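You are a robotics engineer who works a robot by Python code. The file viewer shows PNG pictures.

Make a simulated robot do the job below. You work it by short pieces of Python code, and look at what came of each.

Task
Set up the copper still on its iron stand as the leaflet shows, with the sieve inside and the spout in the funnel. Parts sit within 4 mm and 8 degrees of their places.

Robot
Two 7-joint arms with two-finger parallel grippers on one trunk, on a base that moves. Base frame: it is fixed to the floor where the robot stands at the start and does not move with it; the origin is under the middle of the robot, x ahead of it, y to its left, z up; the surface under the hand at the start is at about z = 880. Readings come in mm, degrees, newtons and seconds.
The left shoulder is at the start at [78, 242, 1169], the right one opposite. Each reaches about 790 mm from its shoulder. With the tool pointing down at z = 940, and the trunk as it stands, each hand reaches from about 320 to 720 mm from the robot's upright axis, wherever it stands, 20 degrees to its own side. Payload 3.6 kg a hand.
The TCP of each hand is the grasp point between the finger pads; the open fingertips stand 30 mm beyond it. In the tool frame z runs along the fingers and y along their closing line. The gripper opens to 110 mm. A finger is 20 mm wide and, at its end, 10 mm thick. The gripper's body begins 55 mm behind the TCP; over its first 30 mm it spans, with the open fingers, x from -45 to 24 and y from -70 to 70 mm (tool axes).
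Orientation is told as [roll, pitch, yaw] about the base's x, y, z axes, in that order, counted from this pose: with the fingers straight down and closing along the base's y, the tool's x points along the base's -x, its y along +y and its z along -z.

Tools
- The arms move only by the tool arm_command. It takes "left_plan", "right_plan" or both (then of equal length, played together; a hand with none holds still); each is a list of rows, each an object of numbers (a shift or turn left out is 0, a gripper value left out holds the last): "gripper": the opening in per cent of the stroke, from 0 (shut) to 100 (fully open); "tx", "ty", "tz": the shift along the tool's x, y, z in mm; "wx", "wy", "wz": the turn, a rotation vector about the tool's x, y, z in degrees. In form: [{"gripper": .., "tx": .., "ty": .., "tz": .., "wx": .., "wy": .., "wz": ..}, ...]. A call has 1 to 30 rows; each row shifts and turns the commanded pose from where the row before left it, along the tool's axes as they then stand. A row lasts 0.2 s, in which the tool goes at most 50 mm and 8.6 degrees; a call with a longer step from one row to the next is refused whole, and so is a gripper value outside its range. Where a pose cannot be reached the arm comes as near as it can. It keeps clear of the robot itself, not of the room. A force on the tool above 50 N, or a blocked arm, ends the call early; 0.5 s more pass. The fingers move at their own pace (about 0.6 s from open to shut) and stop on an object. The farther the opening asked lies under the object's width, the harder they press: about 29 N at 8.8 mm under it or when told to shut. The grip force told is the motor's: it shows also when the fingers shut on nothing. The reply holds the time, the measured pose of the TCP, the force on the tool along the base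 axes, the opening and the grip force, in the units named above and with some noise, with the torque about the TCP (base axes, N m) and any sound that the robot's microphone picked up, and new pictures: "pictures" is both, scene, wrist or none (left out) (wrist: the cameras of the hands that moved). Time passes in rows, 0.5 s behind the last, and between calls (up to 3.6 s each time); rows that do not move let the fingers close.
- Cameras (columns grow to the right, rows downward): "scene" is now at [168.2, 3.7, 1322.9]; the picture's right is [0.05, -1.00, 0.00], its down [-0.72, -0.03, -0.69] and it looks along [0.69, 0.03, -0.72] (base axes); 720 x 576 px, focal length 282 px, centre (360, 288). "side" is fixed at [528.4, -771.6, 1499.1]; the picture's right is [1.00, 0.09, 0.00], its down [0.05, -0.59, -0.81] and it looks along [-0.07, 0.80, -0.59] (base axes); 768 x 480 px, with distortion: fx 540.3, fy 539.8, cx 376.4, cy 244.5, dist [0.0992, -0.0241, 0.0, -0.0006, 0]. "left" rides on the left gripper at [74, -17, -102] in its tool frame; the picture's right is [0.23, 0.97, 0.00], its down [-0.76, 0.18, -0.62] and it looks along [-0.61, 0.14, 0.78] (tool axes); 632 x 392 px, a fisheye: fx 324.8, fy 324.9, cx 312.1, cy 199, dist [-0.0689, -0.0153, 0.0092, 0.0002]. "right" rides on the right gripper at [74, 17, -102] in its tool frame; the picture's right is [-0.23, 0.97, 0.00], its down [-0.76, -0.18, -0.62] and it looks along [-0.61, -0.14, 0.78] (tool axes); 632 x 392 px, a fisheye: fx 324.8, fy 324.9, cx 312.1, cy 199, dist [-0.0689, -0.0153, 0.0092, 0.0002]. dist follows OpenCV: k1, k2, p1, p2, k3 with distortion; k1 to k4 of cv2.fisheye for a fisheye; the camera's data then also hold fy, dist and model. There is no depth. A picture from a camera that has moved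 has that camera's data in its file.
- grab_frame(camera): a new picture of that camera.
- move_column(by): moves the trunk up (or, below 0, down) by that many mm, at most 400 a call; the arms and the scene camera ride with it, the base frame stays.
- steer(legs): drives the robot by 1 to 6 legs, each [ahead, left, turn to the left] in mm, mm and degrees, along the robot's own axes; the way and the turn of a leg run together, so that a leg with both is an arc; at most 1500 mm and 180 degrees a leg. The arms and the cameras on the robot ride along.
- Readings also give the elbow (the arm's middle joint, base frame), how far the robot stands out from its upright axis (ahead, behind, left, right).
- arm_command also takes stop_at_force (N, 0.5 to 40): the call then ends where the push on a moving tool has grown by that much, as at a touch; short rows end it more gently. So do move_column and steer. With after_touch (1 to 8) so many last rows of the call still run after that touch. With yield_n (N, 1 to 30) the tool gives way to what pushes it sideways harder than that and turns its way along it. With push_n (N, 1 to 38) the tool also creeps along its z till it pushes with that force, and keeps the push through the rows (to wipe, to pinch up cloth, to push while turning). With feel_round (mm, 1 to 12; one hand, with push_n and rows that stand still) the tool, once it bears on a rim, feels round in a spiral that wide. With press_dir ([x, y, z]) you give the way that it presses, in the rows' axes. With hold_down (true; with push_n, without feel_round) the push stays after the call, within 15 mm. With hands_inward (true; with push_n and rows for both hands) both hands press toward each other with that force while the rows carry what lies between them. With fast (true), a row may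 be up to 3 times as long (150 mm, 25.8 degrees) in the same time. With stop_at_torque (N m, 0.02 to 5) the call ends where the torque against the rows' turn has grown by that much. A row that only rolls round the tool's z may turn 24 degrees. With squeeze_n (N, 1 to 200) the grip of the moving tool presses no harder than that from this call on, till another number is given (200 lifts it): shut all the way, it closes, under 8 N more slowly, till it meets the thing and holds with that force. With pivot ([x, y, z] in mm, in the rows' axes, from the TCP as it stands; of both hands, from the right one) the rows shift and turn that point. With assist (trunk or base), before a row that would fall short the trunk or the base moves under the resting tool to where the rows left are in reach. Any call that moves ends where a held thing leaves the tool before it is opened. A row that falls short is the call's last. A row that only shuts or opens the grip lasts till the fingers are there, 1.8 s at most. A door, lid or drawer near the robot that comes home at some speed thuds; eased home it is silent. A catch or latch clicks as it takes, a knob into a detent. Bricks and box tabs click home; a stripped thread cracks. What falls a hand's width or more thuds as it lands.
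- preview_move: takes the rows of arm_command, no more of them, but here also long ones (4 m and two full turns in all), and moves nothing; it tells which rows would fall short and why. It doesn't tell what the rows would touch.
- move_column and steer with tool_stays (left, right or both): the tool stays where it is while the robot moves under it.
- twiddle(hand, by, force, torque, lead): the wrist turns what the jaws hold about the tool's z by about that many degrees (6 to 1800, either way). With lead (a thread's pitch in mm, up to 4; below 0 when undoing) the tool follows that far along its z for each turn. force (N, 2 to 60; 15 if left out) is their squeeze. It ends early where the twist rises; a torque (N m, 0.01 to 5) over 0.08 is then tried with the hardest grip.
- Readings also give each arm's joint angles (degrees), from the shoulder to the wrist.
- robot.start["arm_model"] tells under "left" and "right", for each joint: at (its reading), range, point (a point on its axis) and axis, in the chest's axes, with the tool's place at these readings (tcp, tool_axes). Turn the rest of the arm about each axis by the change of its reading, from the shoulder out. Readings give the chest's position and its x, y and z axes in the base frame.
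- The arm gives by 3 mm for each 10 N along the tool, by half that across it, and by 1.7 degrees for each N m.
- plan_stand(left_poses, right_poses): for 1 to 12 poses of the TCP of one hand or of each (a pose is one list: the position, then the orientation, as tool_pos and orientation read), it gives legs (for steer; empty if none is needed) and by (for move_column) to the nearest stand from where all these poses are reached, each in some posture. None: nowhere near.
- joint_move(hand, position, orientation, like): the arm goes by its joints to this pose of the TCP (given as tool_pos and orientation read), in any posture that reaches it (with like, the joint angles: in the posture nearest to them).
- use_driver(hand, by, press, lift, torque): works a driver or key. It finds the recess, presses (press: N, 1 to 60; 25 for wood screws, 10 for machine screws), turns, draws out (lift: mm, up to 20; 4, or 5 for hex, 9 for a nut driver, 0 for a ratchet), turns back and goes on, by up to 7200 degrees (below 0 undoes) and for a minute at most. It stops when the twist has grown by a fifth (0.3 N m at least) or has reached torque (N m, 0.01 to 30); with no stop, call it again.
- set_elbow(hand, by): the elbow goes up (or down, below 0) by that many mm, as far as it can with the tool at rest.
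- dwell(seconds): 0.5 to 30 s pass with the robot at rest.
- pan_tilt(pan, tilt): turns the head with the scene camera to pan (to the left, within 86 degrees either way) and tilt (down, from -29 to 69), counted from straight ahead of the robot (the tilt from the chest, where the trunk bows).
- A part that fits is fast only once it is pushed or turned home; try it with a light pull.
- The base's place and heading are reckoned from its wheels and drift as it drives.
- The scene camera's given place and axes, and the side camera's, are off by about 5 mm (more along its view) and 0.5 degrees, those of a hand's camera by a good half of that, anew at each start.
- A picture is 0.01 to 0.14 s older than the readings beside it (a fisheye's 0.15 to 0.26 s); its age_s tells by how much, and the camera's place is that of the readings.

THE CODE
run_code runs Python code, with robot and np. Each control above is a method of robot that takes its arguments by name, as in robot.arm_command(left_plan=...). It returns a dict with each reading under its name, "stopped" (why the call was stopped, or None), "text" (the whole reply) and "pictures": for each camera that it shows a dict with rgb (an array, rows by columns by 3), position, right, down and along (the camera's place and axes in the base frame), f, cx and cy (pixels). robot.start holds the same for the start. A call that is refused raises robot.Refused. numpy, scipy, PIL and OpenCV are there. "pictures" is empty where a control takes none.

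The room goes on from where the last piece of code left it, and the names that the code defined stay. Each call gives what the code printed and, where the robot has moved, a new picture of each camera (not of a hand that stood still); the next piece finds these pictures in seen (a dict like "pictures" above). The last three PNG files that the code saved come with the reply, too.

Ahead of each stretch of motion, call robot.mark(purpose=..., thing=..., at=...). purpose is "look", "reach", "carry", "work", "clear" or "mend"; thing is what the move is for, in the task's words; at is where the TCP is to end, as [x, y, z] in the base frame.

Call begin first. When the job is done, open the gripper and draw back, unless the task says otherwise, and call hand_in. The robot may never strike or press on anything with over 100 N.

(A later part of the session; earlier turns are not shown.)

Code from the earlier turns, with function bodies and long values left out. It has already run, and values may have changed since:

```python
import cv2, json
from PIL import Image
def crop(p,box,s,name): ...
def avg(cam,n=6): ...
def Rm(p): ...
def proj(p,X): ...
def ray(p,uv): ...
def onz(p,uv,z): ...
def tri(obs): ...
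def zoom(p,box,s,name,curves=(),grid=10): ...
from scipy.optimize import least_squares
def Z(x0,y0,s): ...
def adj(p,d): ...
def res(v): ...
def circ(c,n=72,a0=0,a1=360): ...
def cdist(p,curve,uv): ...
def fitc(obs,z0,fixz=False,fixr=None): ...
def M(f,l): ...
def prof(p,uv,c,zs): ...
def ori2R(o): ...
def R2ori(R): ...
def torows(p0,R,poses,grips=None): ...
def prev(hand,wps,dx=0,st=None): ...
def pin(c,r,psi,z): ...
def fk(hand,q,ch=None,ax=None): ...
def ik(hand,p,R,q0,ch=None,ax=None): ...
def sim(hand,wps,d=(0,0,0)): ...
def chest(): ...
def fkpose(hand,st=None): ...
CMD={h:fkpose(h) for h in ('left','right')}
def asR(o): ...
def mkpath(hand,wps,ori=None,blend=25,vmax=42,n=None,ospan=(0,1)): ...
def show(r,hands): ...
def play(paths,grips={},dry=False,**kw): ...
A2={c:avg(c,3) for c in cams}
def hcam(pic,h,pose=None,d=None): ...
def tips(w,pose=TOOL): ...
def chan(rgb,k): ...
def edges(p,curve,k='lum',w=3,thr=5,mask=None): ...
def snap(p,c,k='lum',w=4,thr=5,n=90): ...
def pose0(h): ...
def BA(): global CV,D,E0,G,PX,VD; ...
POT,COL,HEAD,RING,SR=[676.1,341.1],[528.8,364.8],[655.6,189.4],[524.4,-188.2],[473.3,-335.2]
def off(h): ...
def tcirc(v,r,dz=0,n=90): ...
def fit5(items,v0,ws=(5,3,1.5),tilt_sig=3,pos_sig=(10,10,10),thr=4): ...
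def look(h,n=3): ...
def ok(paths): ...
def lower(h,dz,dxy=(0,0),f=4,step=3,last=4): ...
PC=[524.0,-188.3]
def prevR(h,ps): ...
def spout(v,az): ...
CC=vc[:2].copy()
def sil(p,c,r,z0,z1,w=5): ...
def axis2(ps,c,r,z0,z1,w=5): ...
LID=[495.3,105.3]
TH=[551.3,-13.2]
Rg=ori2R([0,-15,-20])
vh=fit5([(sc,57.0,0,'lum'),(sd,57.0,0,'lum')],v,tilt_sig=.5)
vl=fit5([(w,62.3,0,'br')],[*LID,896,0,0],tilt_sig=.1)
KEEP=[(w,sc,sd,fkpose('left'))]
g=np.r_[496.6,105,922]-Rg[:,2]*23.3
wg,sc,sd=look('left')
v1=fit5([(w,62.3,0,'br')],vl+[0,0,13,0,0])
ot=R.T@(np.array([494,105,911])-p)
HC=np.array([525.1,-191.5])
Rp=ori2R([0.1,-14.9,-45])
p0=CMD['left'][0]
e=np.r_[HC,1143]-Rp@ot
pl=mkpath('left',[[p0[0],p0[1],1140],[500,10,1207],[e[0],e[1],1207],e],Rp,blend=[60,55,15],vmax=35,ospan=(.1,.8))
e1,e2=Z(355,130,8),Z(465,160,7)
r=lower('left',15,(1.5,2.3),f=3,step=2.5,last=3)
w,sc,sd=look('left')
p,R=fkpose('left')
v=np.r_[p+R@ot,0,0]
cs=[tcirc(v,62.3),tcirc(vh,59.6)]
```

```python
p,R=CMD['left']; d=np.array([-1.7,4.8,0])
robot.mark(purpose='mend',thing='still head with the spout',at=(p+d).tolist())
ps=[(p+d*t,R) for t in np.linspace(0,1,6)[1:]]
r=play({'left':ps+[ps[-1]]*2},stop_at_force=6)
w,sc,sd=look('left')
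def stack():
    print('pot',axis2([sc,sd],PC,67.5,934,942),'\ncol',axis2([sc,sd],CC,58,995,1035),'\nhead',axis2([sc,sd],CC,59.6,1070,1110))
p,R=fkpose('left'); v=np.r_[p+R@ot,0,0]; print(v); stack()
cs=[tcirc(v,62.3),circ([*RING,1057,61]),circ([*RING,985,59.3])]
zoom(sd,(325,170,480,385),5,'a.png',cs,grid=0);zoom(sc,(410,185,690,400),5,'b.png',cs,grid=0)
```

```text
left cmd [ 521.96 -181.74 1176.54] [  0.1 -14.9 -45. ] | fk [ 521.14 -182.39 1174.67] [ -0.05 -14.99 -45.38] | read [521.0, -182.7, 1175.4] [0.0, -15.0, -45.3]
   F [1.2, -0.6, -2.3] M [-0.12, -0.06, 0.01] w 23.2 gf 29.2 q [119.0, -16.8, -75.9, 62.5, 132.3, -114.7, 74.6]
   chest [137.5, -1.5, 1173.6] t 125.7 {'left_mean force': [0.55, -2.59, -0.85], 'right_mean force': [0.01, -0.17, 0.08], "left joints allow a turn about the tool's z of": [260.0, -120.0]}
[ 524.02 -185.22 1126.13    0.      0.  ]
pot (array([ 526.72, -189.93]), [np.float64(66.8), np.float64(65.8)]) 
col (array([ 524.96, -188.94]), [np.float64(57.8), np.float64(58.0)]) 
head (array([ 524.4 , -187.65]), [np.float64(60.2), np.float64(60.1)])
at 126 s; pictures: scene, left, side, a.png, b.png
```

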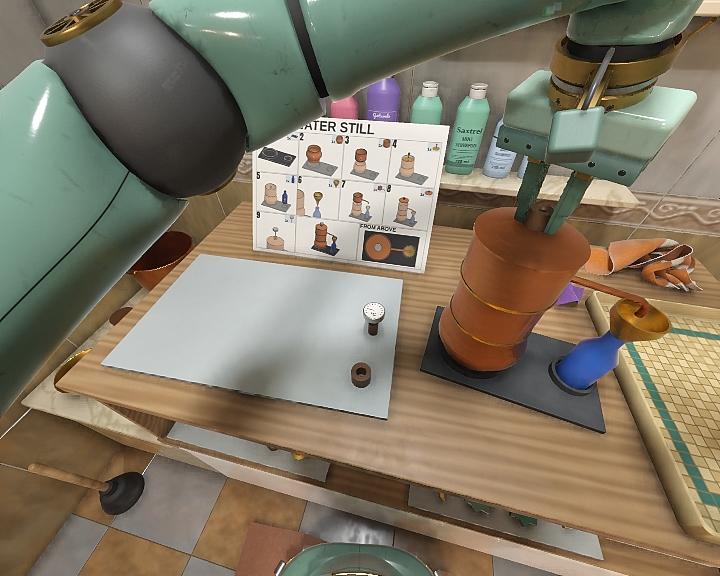

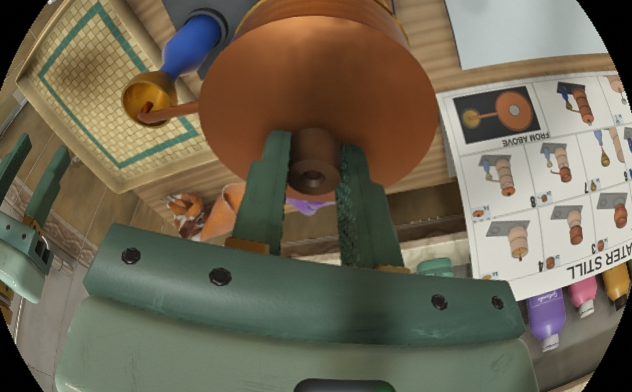

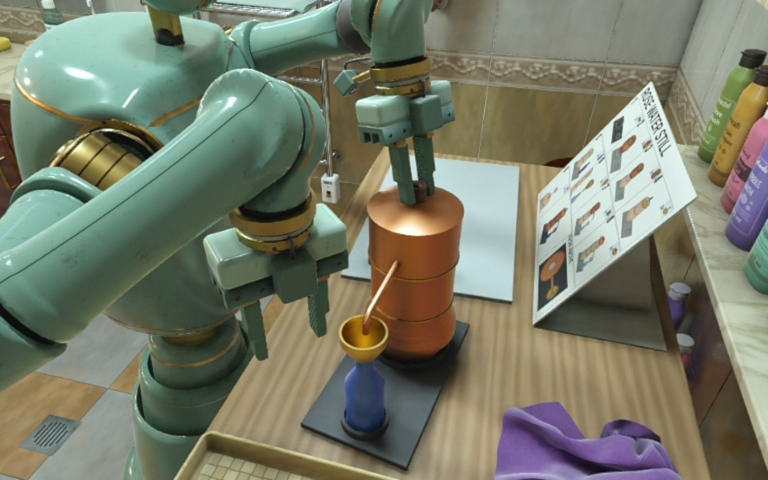

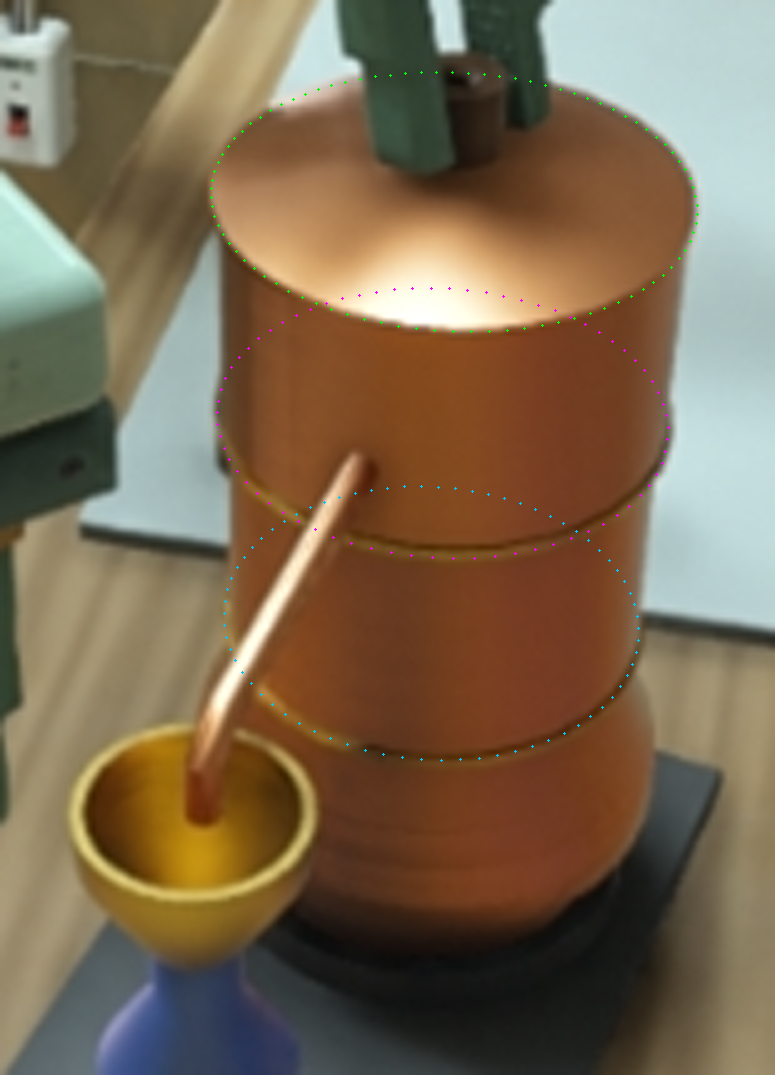

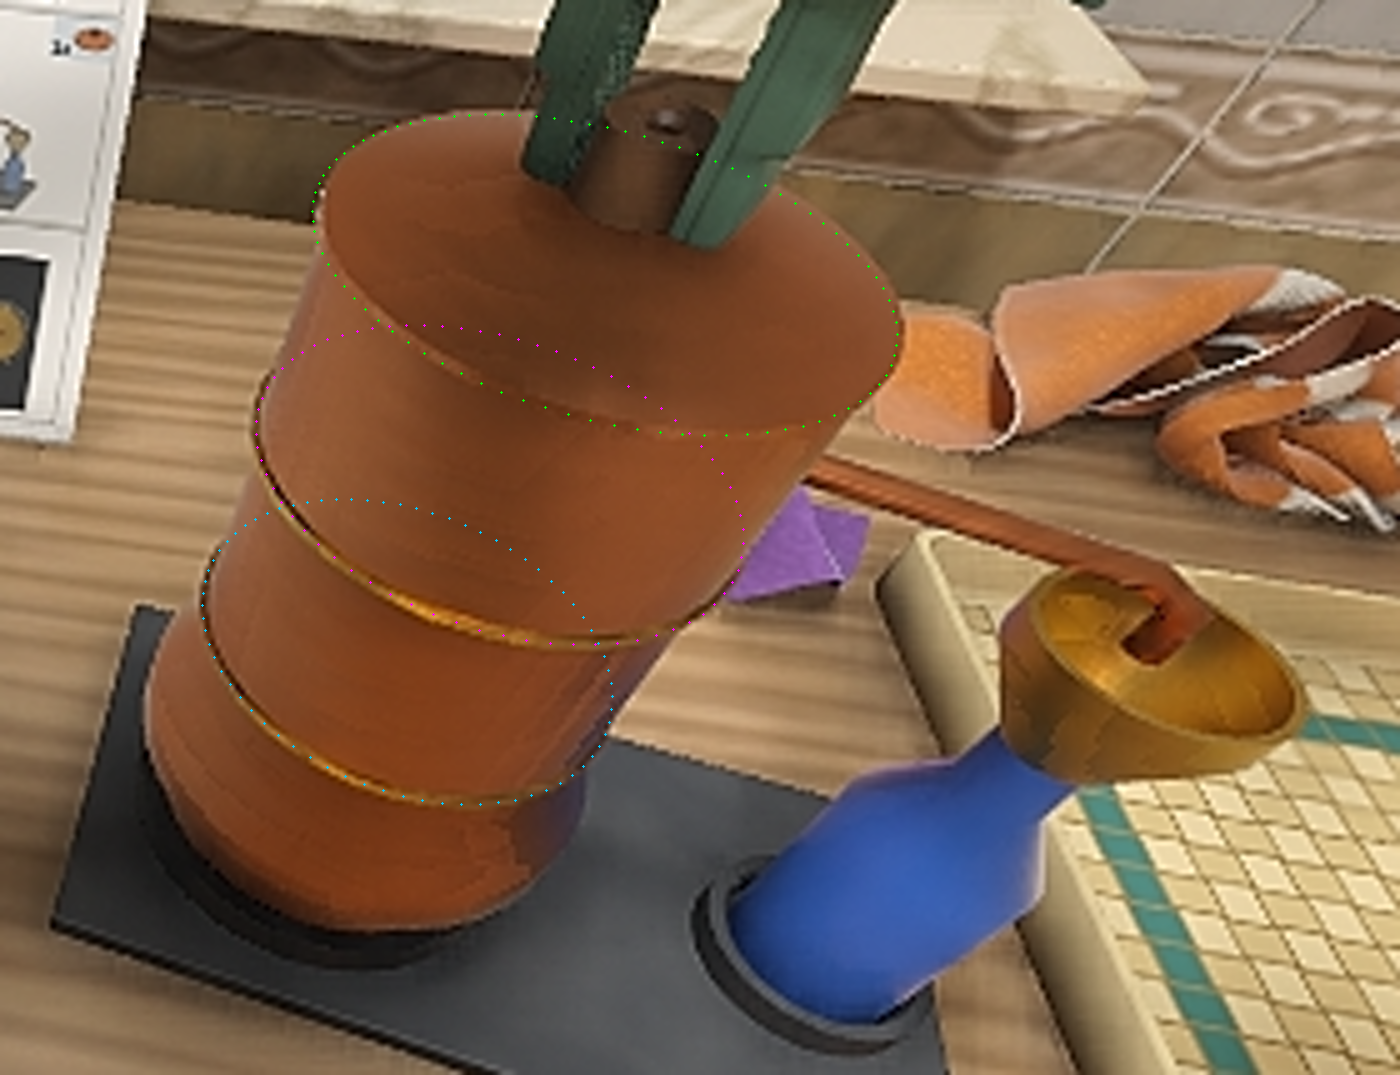

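```python
REF=dict(CV['scene1']); REF['rgb']=A2['scene']['rgb']
g0=cv2.cvtColor(REF['rgb'],cv2.COLOR_RGB2GRAY)
mk=np.zeros_like(g0); mk[60:270,250:450]=255; mk[80:180,440:580]=255; mk[235:530,600:715]=255; mk[395:440,370:620]=255; mk[350:380,90:120]=255; mk[360:380,410:430]=255
P0=cv2.goodFeaturesToTrack(g0,300,.01,7,mask=mk)
def reg(sc):
    g1=cv2.cvtColor(sc['rgb'],cv2.COLOR_RGB2GRAY)
    nm=lambda g:np.clip(128+60*(g-cv2.GaussianBlur(g,(0,0),5))/np.sqrt(cv2.GaussianBlur((g-cv2.GaussianBlur(g,(0,0),5))**2,(0,0),5)+25),0,255).astype(np.uint8)
    P1,st_,er=cv2.calcOpticalFlowPyrLK(nm(g0.astype(np.float32)),nm(g1.astype(np.float32)),P0,None,winSize=(13,13),maxLevel=1)
    a,b=P0[:,0],P1[:,0]; k=(st_[:,0]==1)&(er[:,0]<14)&(np.linalg.norm(a-b,axis=1)<3); a,b=a[k],b[k]
    dr=ray(REF,a); t=np.minimum((885-REF['position'][2])/np.minimum(dr[:,2],-.01),620/np.maximum(dr[:,0],.01)); X=REF['position']+dr*t[:,None]
    s_=least_squares(lambda d:np.r_[(proj(adj(REF,d),X)-b).ravel()/.2,d[:3]/.5],np.zeros(6),loss='soft_l1')
    print('reg',k.sum(),s_.x,np.median(b-a,0)); q=adj(REF,s_.x); q['rgb']=sc['rgb']; return q
sc_now,sd_now=reg(sc),sd
sc,sd=reg(KEEP[0][1]),KEEP[0][2]; stack()
sc,sd=sc_now,sd_now; stack()
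a=zoom(KEEP[0][2],(335,250,470,370),5,None,grid=10); b=zoom(sd,(335,250,470,370),5,None,grid=10)
Image.fromarray(np.hstack([a,b])).save('a.png')
pp=np.float32([[[365,334]],[[368,312]],[[396,262]],[[415,281]],[[415,322]],[[420,357]],[[362,349]]])
q,_,er=cv2.calcOpticalFlowPyrLK(cv2.cvtColor(KEEP[0][2]['rgb'],cv2.COLOR_RGB2GRAY),cv2.cvtColor(sd['rgb'],cv2.COLOR_RGB2GRAY),pp,None,winSize=(11,11),maxLevel=1); print((q-pp)[:,0])
```

```text
reg 162 [ 0.53 -0.65 -1.13 -0.01 -0.    0.02] [-0.39  0.28]
reg 238 [ 0.07 -0.14 -0.66  0.01 -0.    0.  ] [-0.08  0.2 ]
pot (array([ 525.36, -189.58]), [np.float64(66.5), np.float64(67.2)]) 
col (array([ 525.36, -191.54]), [np.float64(57.6), np.float64(58.3)]) 
head (array([ 525.22, -192.56]), [np.float64(59.5), np.float64(60.6)])
pot (array([ 526.72, -190.61]), [np.float64(66.7), np.float64(65.8)]) 
col (array([ 524.96, -189.68]), [np.float64(57.8), np.float64(58.0)]) 
head (array([ 524.4 , -188.45]), [np.float64(60.1), np.float64(60.1)])
[[ 0.12 -2.14]
 [-0.   -1.07]
 [-0.84 -0.82]
 [-0.48 -1.82]
 [ 2.91 -0.77]
 [ 0.08  0.13]
 [-0.04 -0.01]]
at 126 s; pictures: a.png
```

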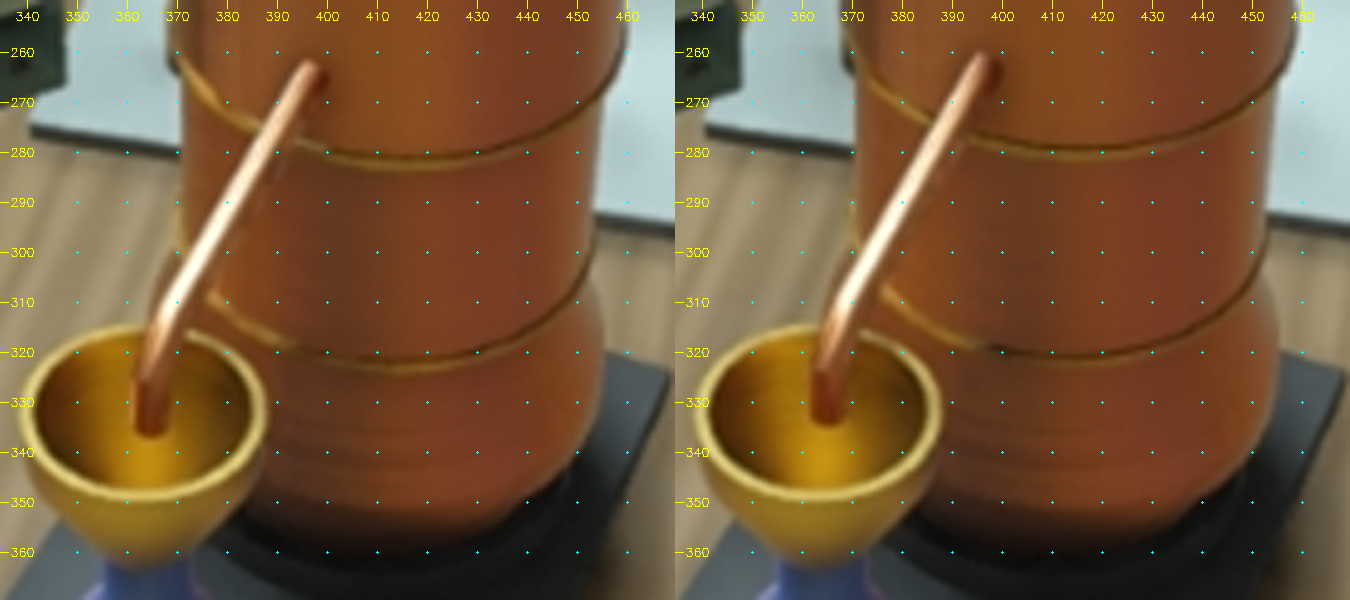

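```python
robot.mark(purpose='carry',thing='lid of the still',at=[522,-183,1173])
r=lower('left',3.9,(0.7,-1.3),f=3,last=3.9)
w,sc,sd=look('left'); sc=reg(sc)
p,R=fkpose('left'); v=np.r_[p+R@ot,0,0]; print(v); stack()
cs=[tcirc(v,62.3)]
zoom(sd,(355,140,480,270),6,'a.png',cs,grid=0);zoom(sc,(460,170,620,300),6,'b.png',cs,grid=0)
```

```text
STOPPED stopped in row 3 (left hand): the force on the tool changed by as much as was asked; the commanded pose now lies on the row's line, as far along as the tool got
left cmd [ 522.89 -183.27 1175.24] [ -0.05 -14.88 -45.2 ] | fk [ 522.89 -183.27 1175.24] [ -0.05 -14.88 -45.2 ] | read [523.7, -183.8, 1174.7] [0.2, -14.9, -45.4]
   F [1.2, 1.3, -1.0] M [-0.04, -0.02, 0.02] w 23.2 gf 29.0 q [119.1, -17.2, -75.9, 61.5, 132.4, -114.9, 74.3]
   chest [137.4, -1.1, 1173.5] t 127.0 {"left joints allow a turn about the tool's z of": [260.0, -120.0], 'stopped in row 3 (left hand)': "the force on the tool changed by as much as was asked; the commanded pose now lies on the row's line, as far along as the tool got"}
reg 165 [ 0.35 -0.54 -1.32  0.   -0.    0.02] [-0.31  0.31]
[ 525.73 -186.02 1126.7     0.      0.  ]
pot (array([ 525.21, -189.54]), [np.float64(66.7), np.float64(67.3)]) 
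col (array([ 524.96, -189.37]), [np.float64(58.1), np.float64(58.0)]) 
head (array([ 524.4 , -188.14]), [np.float64(60.3), np.float64(60.1)])
at 127 s; pictures: scene, side, a.png, b.png
```

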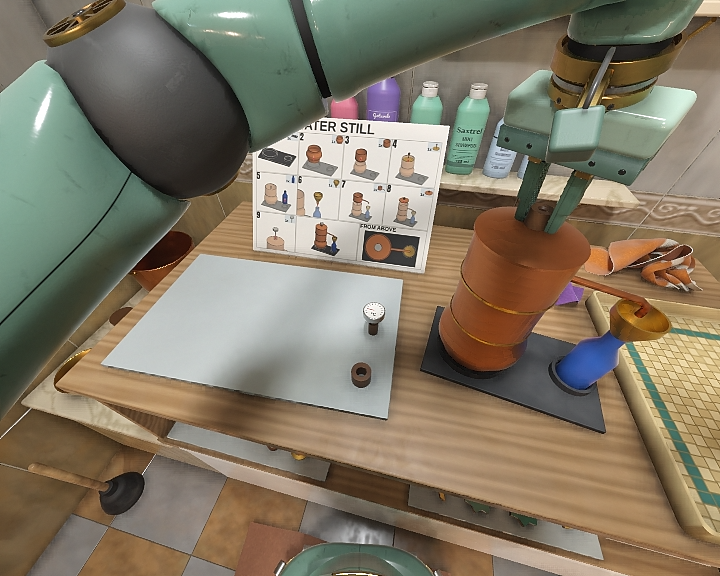

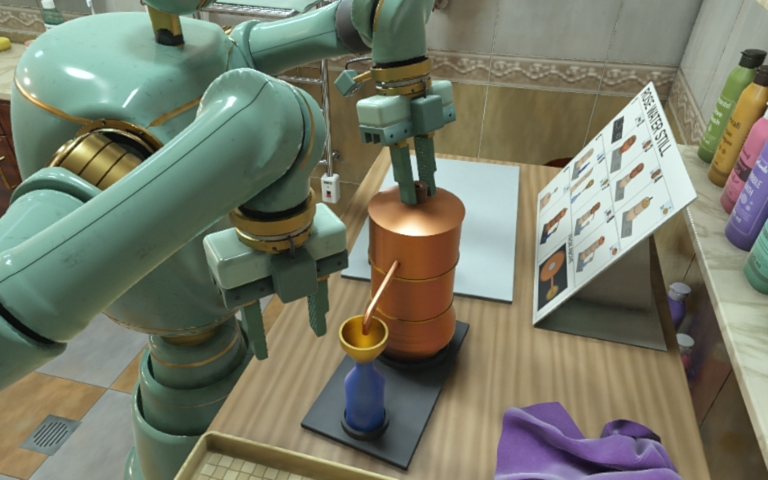

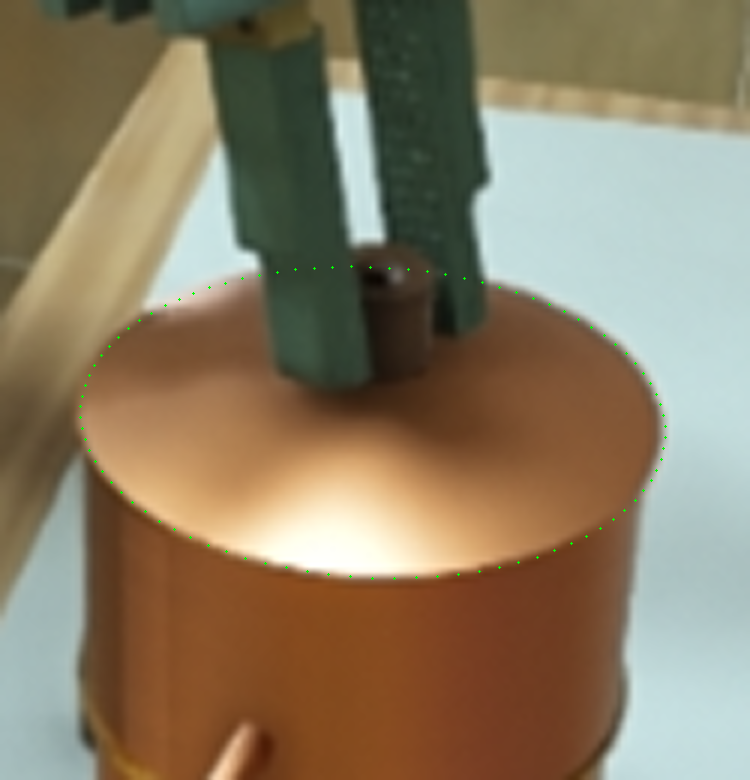

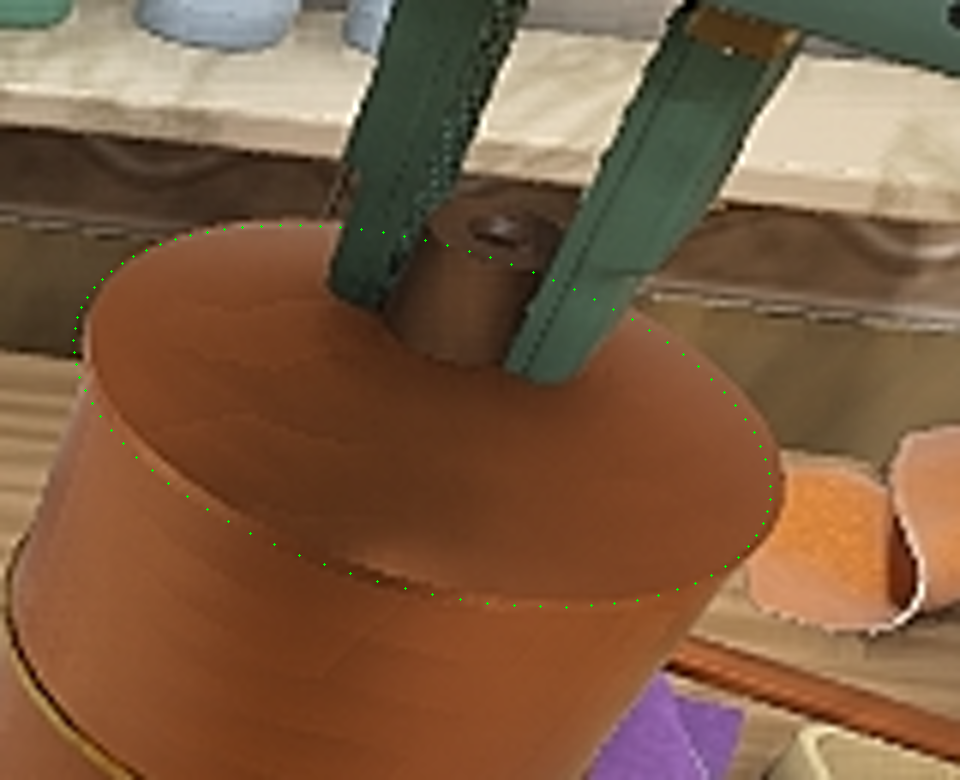

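```python
p0,Rr=CMD['left']
Rg=ori2R([0.2,-22,-25]); g=np.r_[TH,943]-Rg[:,2]*16
pl=mkpath('left',[[p0[0],p0[1],1215],[g[0]-8,g[1]+10,1190],g+[0,0,90],g+[0,0,36]],Rg,blend=[18,70,25],ospan=(.15,.9),vmax=38)
print([np.round(q).astype(int).tolist() for q,_ in pl])
ok({'left':pl})
robot.mark(purpose='clear',thing='lid of the still',at=[p0[0],p0[1],1210])
r=play({'left':[(p0,Rr)]},{'left':42})
robot.mark(purpose='reach',thing='thermometer',at=g.tolist())
r=play({'left':pl},{'left':[42]*5+[58]*(len(pl)-5)})
w,sc,sd=look('left'); sc=reg(sc); stack()
cs=[circ([*TH,948,19],36),circ([*TH,886,8.8],16),circ([*TH,917,8.8],16)]
zoom(w,(240,30,400,190),7,'a.png',cs,grid=0)
zoom(sd,(355,140,480,270),8,'b.png',[],grid=0);zoom(sc,(460,170,620,300),7,'c.png',[],grid=0)
```

```text
[[523, -183, 1181], [523, -183, 1196], [524, -170, 1213], [527, -138, 1209], [529, -105, 1204], [532, -72, 1200], [535, -40, 1191], [538, -15, 1170], [541, -6, 1138], [543, -7, 1105], [545, -9, 1072], [546, -11, 1039], [546, -11, 1015], [546, -11, 1000], [546, -11, 994]]
left cmd [ 522.89 -183.27 1175.24] [ -0.05 -14.88 -45.2 ] | fk [ 521.97 -183.8  1174.44] [  0.1  -14.81 -45.39] | read [523.1, -183.3, 1174.0] [0.2, -14.8, -45.4]
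   F [-0.6, 0.8, 0.3] M [0.05, -0.01, 0.02] w 46.3 gf 0.1 q [119.1, -17.3, -76.0, 61.6, 132.4, -114.9, 74.3]
   chest [137.3, -1.1, 1173.6] t 127.5 {'left_mean force': [0.2, 0.04, -0.11], 'right_mean force': [0.08, -0.36, 0.18], "left joints allow a turn about the tool's z of": [260.0, -120.0]}
left cmd [545.84 -10.72 993.83] [  0.2 -22.  -25. ] | fk [544.82 -10.43 994.44] [  0.15 -22.14 -25.06] | read [546.0, -10.9, 995.4] [0.2, -22.1, -25.1]
   F [-0.6, -0.3, -0.4] M [-0.03, 0.01, -0.01] w 64.2 gf 0.1 q [97.4, 17.8, -87.9, 110.2, 99.5, -100.8, 99.3]
   chest [137.2, -1.0, 1173.9] t 131.1 {"left joints allow a turn about the tool's z of": [280.0, -70.0]}
reg 161 [ 0.07 -0.79 -1.62 -0.02  0.01  0.  ] [-0.29  0.6 ]
pot (array([ 526.77, -190.58]), [np.float64(66.8), np.float64(65.9)]) 
col (array([ 524.96, -189.49]), [np.float64(58.0), np.float64(58.0)]) 
head (array([ 524.45, -188.24]), [np.float64(60.2), np.float64(60.0)])
at 131 s; pictures: scene, left, side, a.png, b.png, c.png
```

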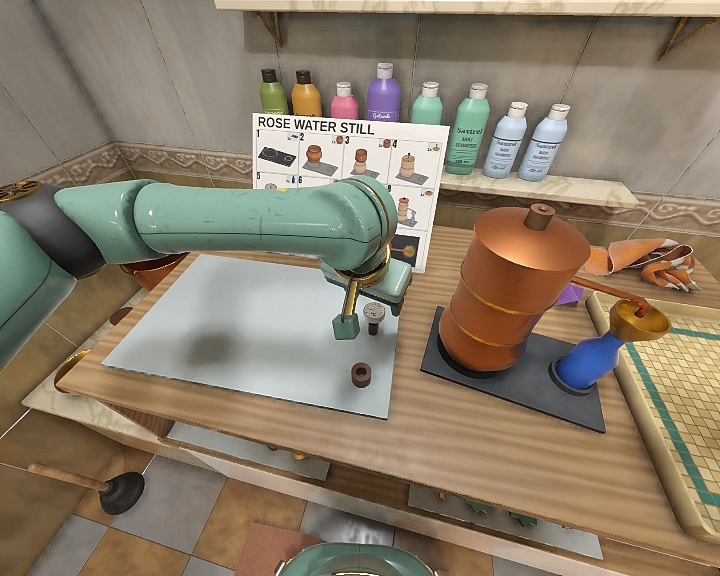

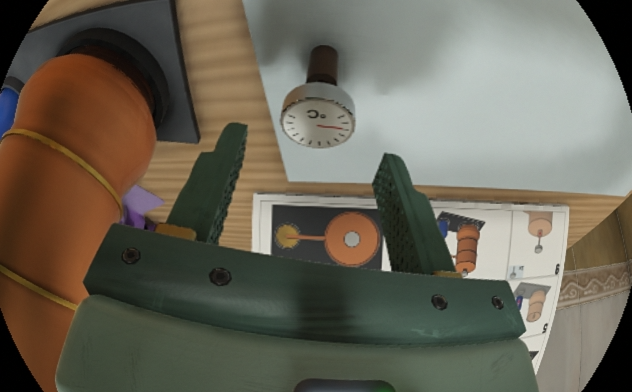

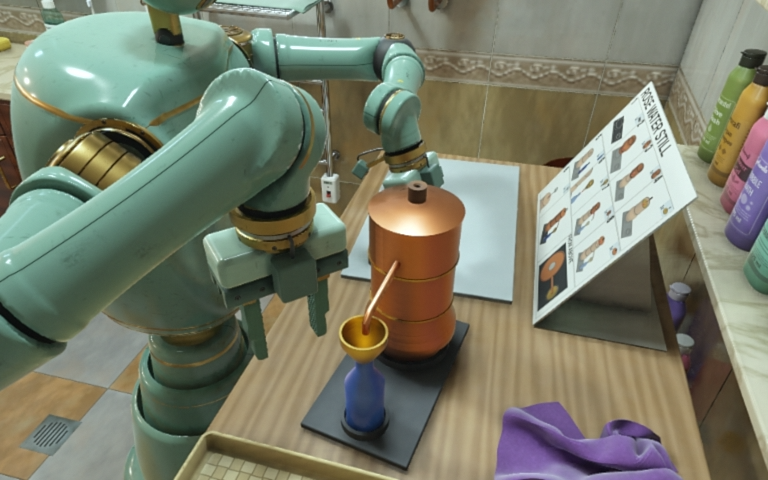

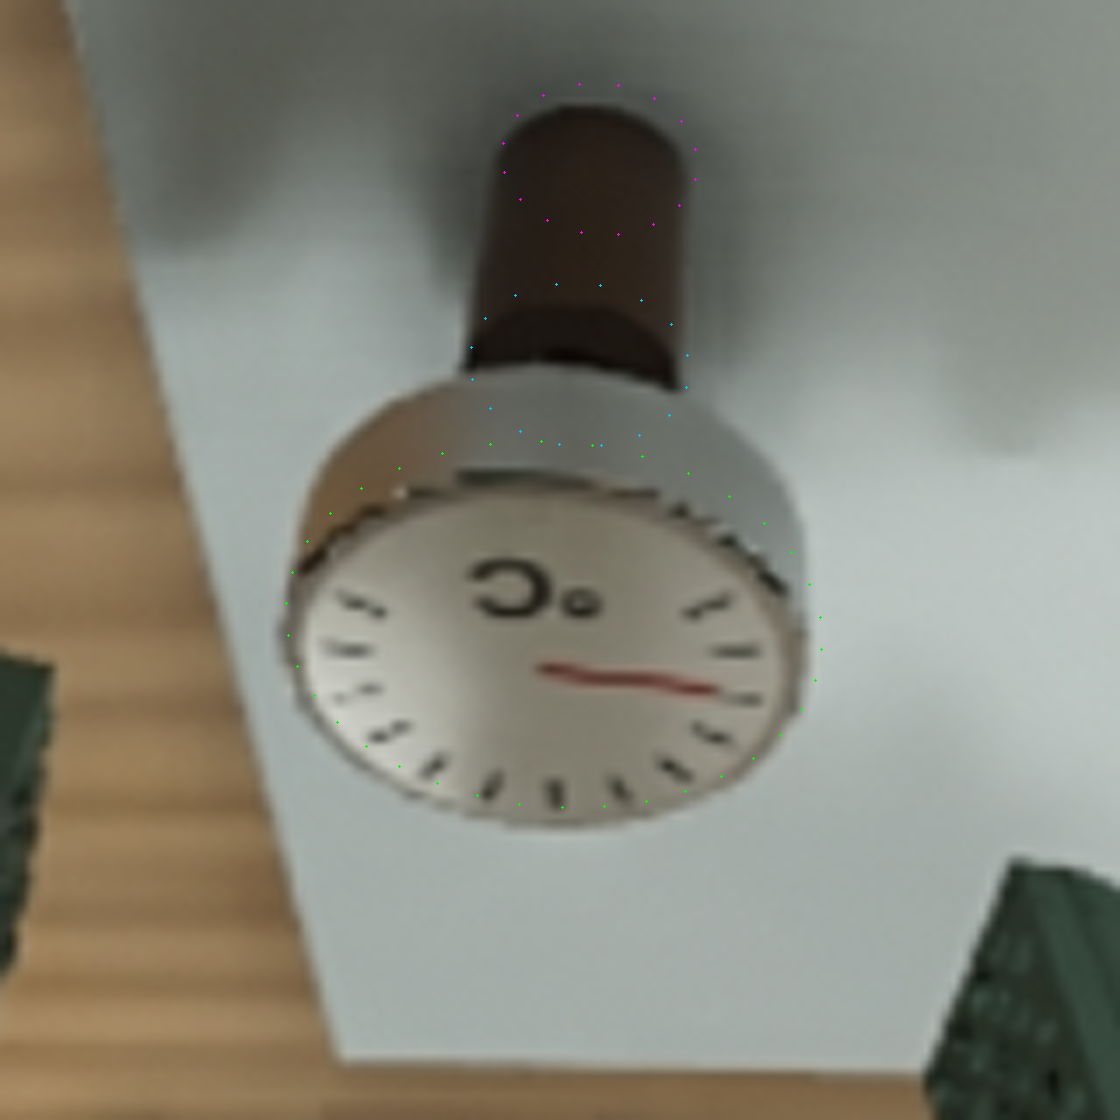

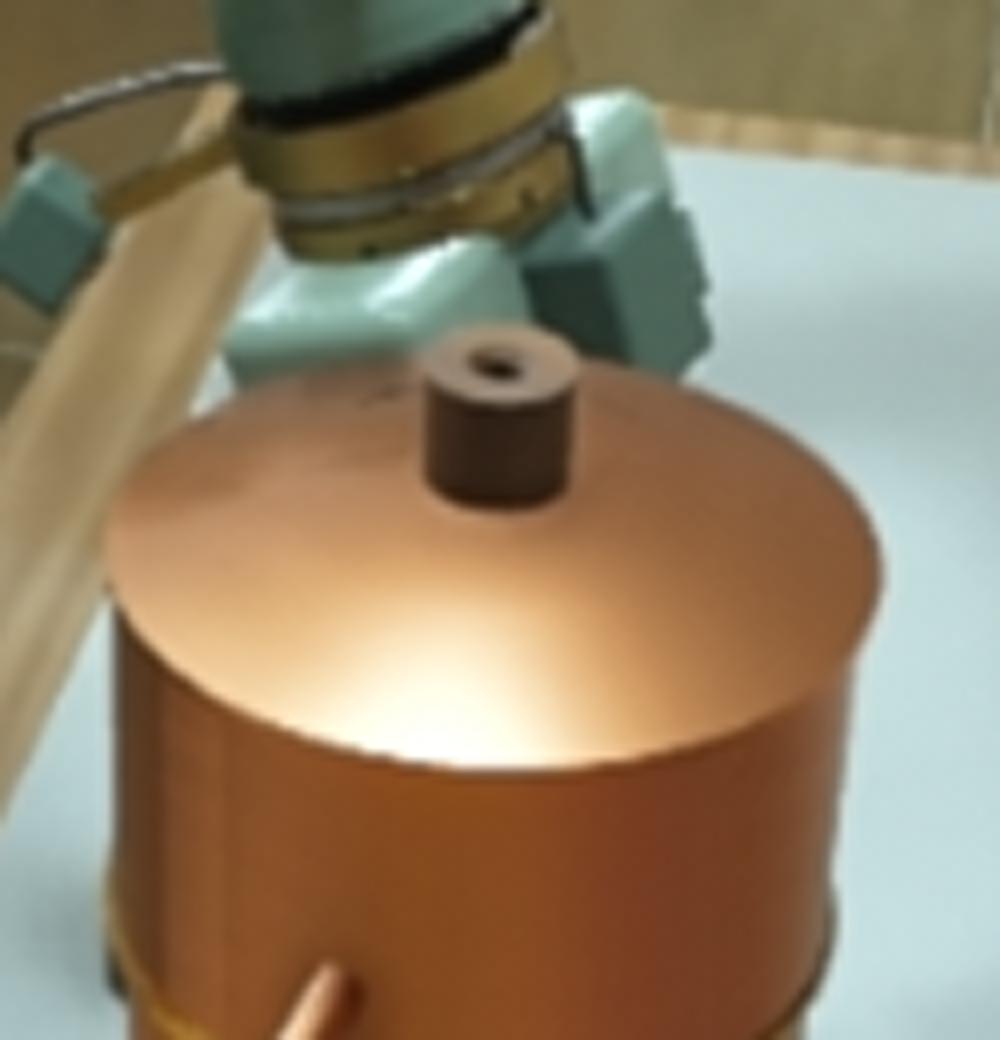

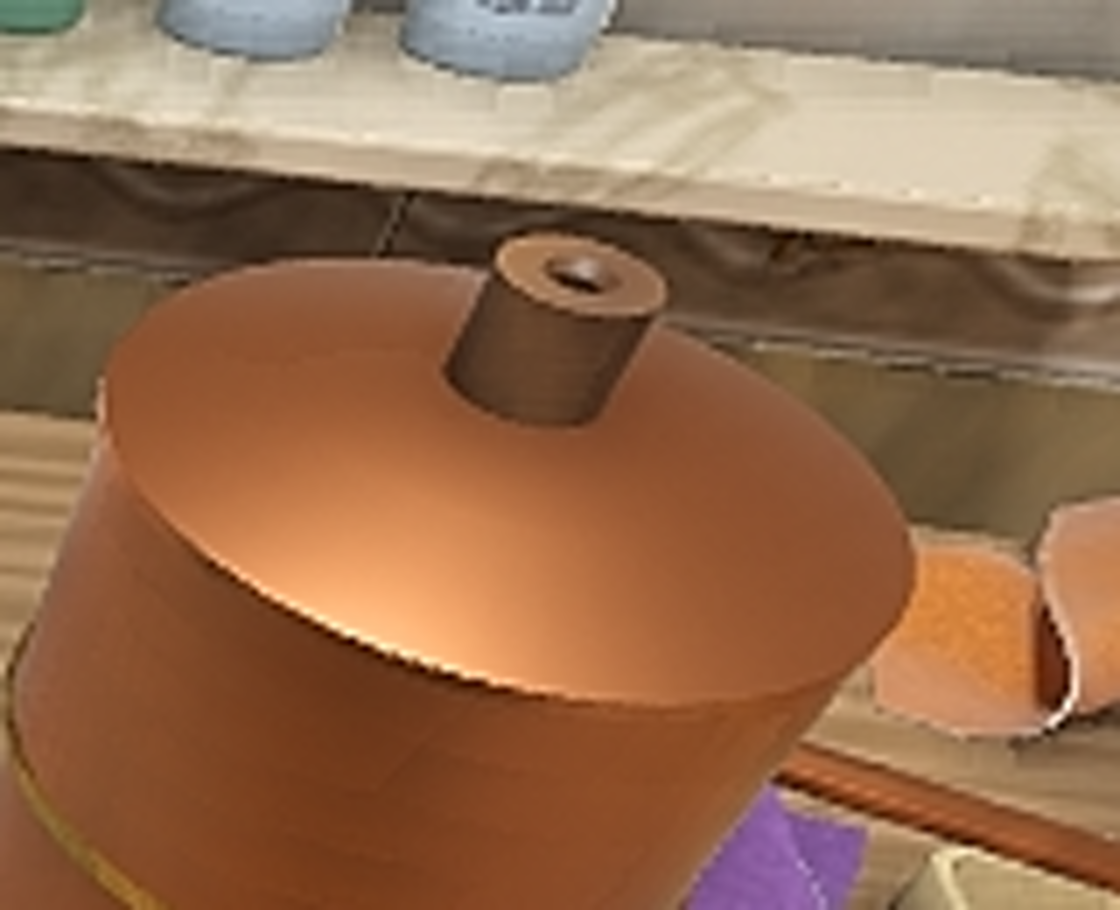

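```python
e1,e2=Z(355,140,8),Z(460,170,7)
HOLE,er=tri([(sd,e1(499,363)),(sc,e2(580,274))]); print(HOLE,er)
g=np.r_[552.0,-14.2,943]-Rg[:,2]*16
pl=mkpath('left',[g-off('left')*.8],n=5)
r=play({'left':pl+[pl[-1]]*4},{'left':[56,53,50,47,47,47,0,0,0]})
wg,sc,sd=look('left'); pg=fkpose('left')
assert 33<r['left_grip_width']<41 and r['left_finger_force']>20 and not r['stopped']
assert np.linalg.norm(r['left_mean force'][:2])<4
robot.mark(purpose='carry',thing='thermometer',at=[521,-184,1190])
pl=mkpath('left',[CMD['left'][0]+[0,0,48]],n=8)
r=play({'left':pl},{'left':0})
w,sc,sd=look('left'); sc=reg(sc)
zoom(wg,(240,30,400,220),5,'a.png',[],grid=20)
zoom(w,(240,30,400,220),5,'b.png',[],grid=20)
zoom(sc,(340,270,410,345),10,'c.png',[],grid=0)
```

```text
[ 524.74 -187.45 1161.53] [array([ 0., -0.]), array([0., 0.])]
left cmd [547.37 -11.95 957.35] [  0.2 -22.  -25. ] | fk [546.56 -11.98 958.08] [  0.3  -22.   -25.16] | read [546.5, -12.1, 957.7] [0.3, -21.9, -25.2]
   F [-0.3, 0.5, 0.2] M [0.03, 0.0, 0.02] w 36.1 gf 29.0 q [92.2, 17.4, -89.1, 109.1, 93.4, -99.4, 98.2]
   chest [137.4, -0.9, 1173.1] t 133.4 {'left_mean force': [0.15, 0.31, -0.06], 'right_mean force': [-0.06, 0.13, -0.05], "left joints allow a turn about the tool's z of": [270.0, -70.0]}
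left cmd [ 547.37  -11.95 1005.35] [  0.2 -22.  -25. ] | fk [ 545.85  -13.03 1005.83] [  0.18 -21.92 -25.12] | read [546.0, -12.9, 1005.0] [0.2, -21.9, -25.2]
   F [0.4, -0.2, 0.8] M [0.02, 0.02, 0.02] w 36.1 gf 29.3 q [98.5, 17.2, -86.9, 109.4, 101.7, -102.0, 99.3]
   chest [137.5, -1.0, 1173.1] t 135.3 {"left joints allow a turn about the tool's z of": [280.0, -70.0]}
reg 154 [ 0.2  -0.31 -0.84 -0.    0.    0.01] [-0.33  0.21]
at 135 s; pictures: scene, left, side, a.png, b.png, c.png
```

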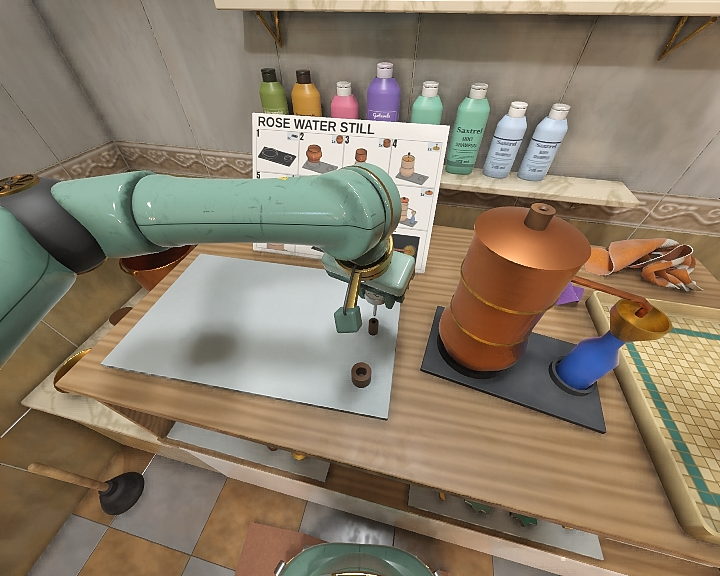

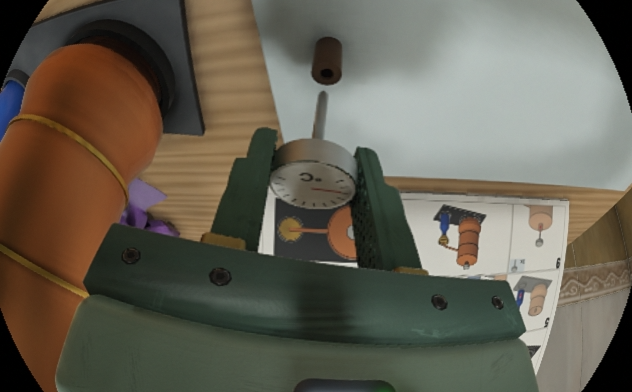

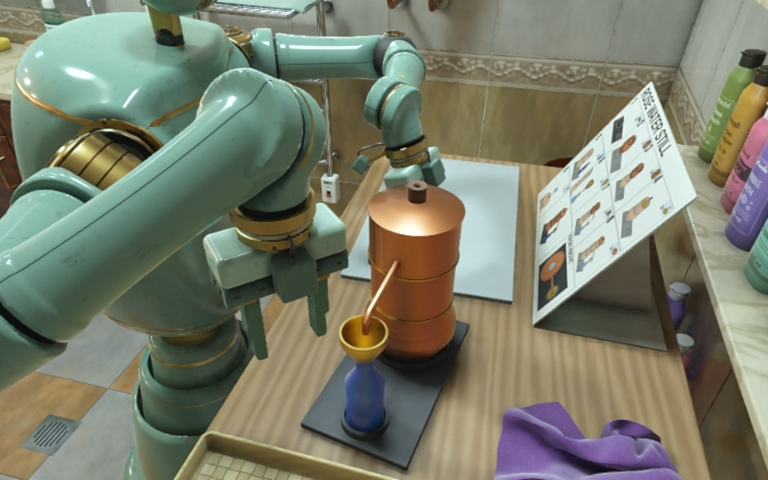

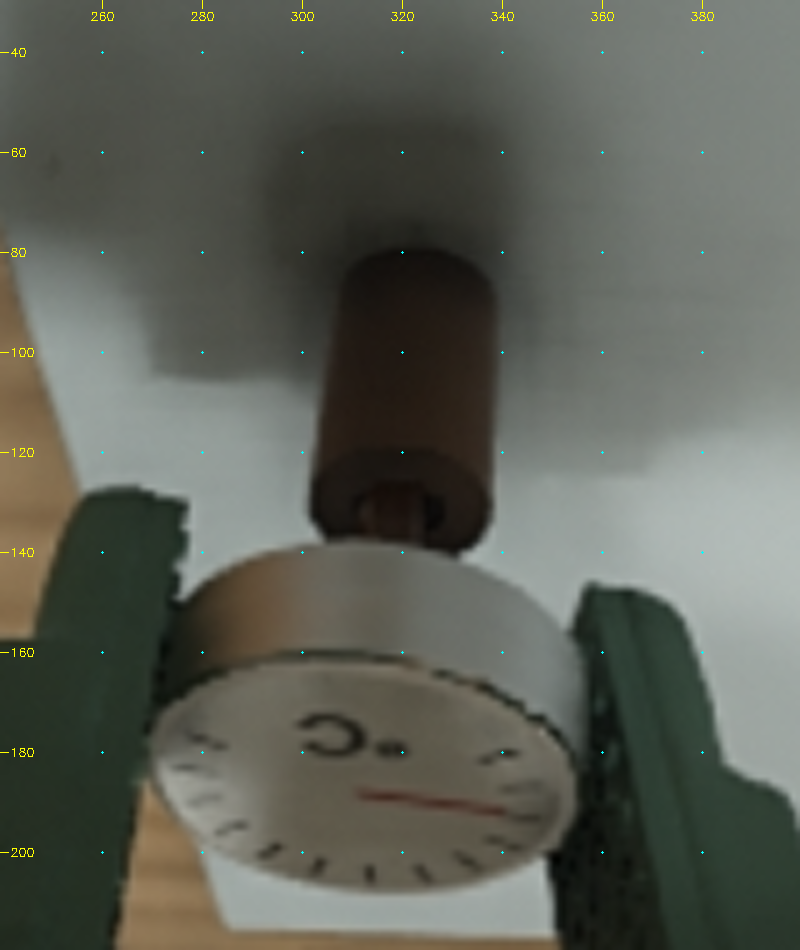

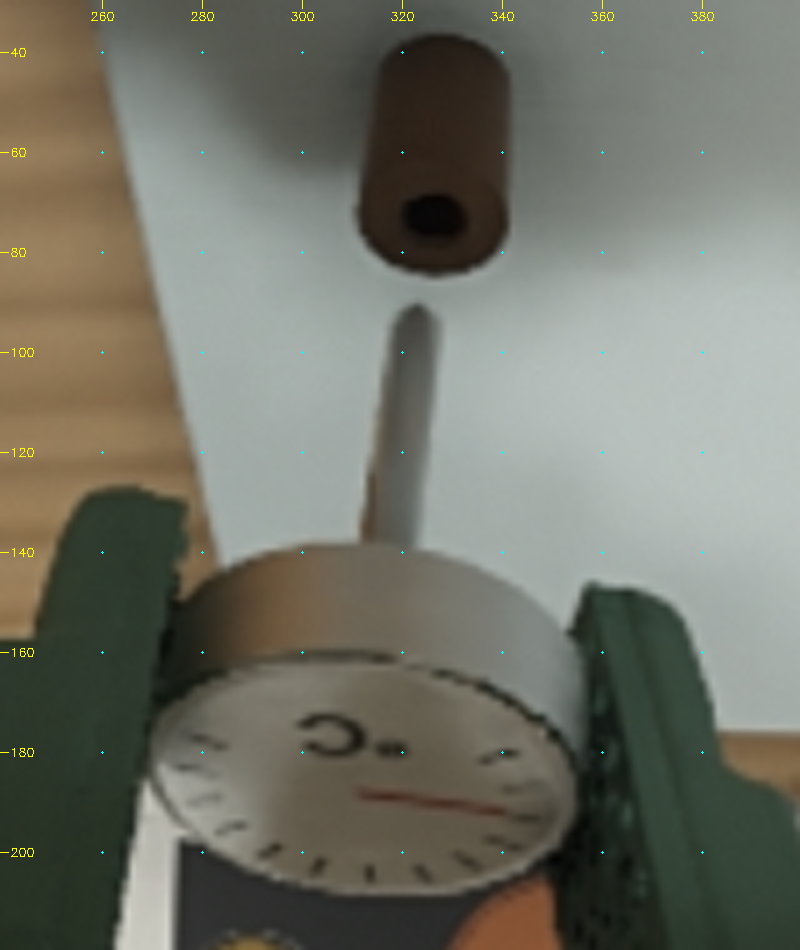

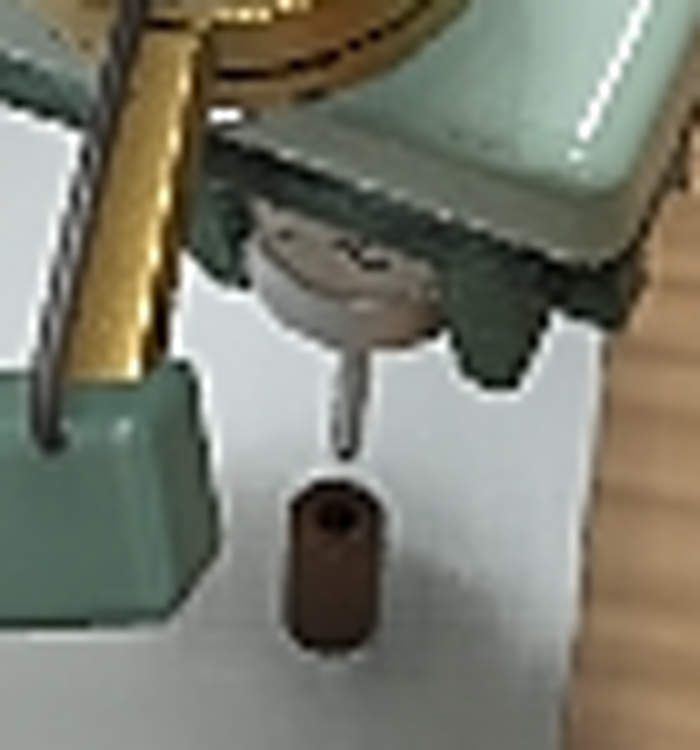

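```python
ot=pg[1].T@(np.array([551.4,-14.0,886])-pg[0])
Rp=ori2R([0.1,-22,-45]); p0=CMD['left'][0]
e=HOLE+[0.8,1.6,8]-Rp@ot
pl=mkpath('left',[[p0[0]-5,p0[1],1200],[532,-70,1256],[e[0],e[1],1256],e],Rp,blend=[45,40,14],vmax=35,ospan=(.1,.8))
print(e,len(pl)); print([(round((q+R_@ot)[1]),round((q+R_@ot)[2])) for q,R_ in pl])
ok({'left':pl}); r=play({'left':pl},{'left':0})
w,sc,sd=look('left'); sc=reg(sc)
p,R=fkpose('left'); print(p+R@ot)
cs=[np.array([HOLE+[0,0,z] for z in range(0,70,5)])]
zoom(sd,(385,125,450,210),12,'a.png',cs,grid=0);zoom(sc,(510,130,600,235),10,'b.png',cs,grid=0);zoom(w,(265,40,375,170),7,'c.png',cs,grid=0)
```

```text
[ 521.84 -182.13 1241.61] 16
[(-14, 939), (-14, 952), (-14, 973), (-14, 1002), (-14, 1034), (-15, 1065), (-16, 1096), (-24, 1127), (-41, 1153), (-65, 1172), (-95, 1182), (-126, 1184), (-155, 1184), (-176, 1184), (-185, 1175), (-186, 1170)]
left cmd [ 521.84 -182.13 1241.61] [  0.1 -22.  -45. ] | fk [ 520.63 -181.87 1241.89] [  0.05 -22.18 -44.9 ] | read [520.5, -181.8, 1242.0] [0.2, -22.1, -45.0]
   F [-0.2, 0.1, 0.4] M [0.01, 0.0, 0.02] w 36.1 gf 28.6 q [125.7, -15.4, -72.0, 61.3, 132.1, -113.7, 73.9]
   chest [137.4, -1.2, 1173.4] t 139.0 {"left joints allow a turn about the tool's z of": [260.0, -120.0]}
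reg 204 [ 0.22 -0.54 -1.04 -0.01  0.01  0.02] [-0.22  0.34]
[ 524.45 -185.78 1169.83]
at 139 s; pictures: scene, left, side, a.png, b.png, c.png
```

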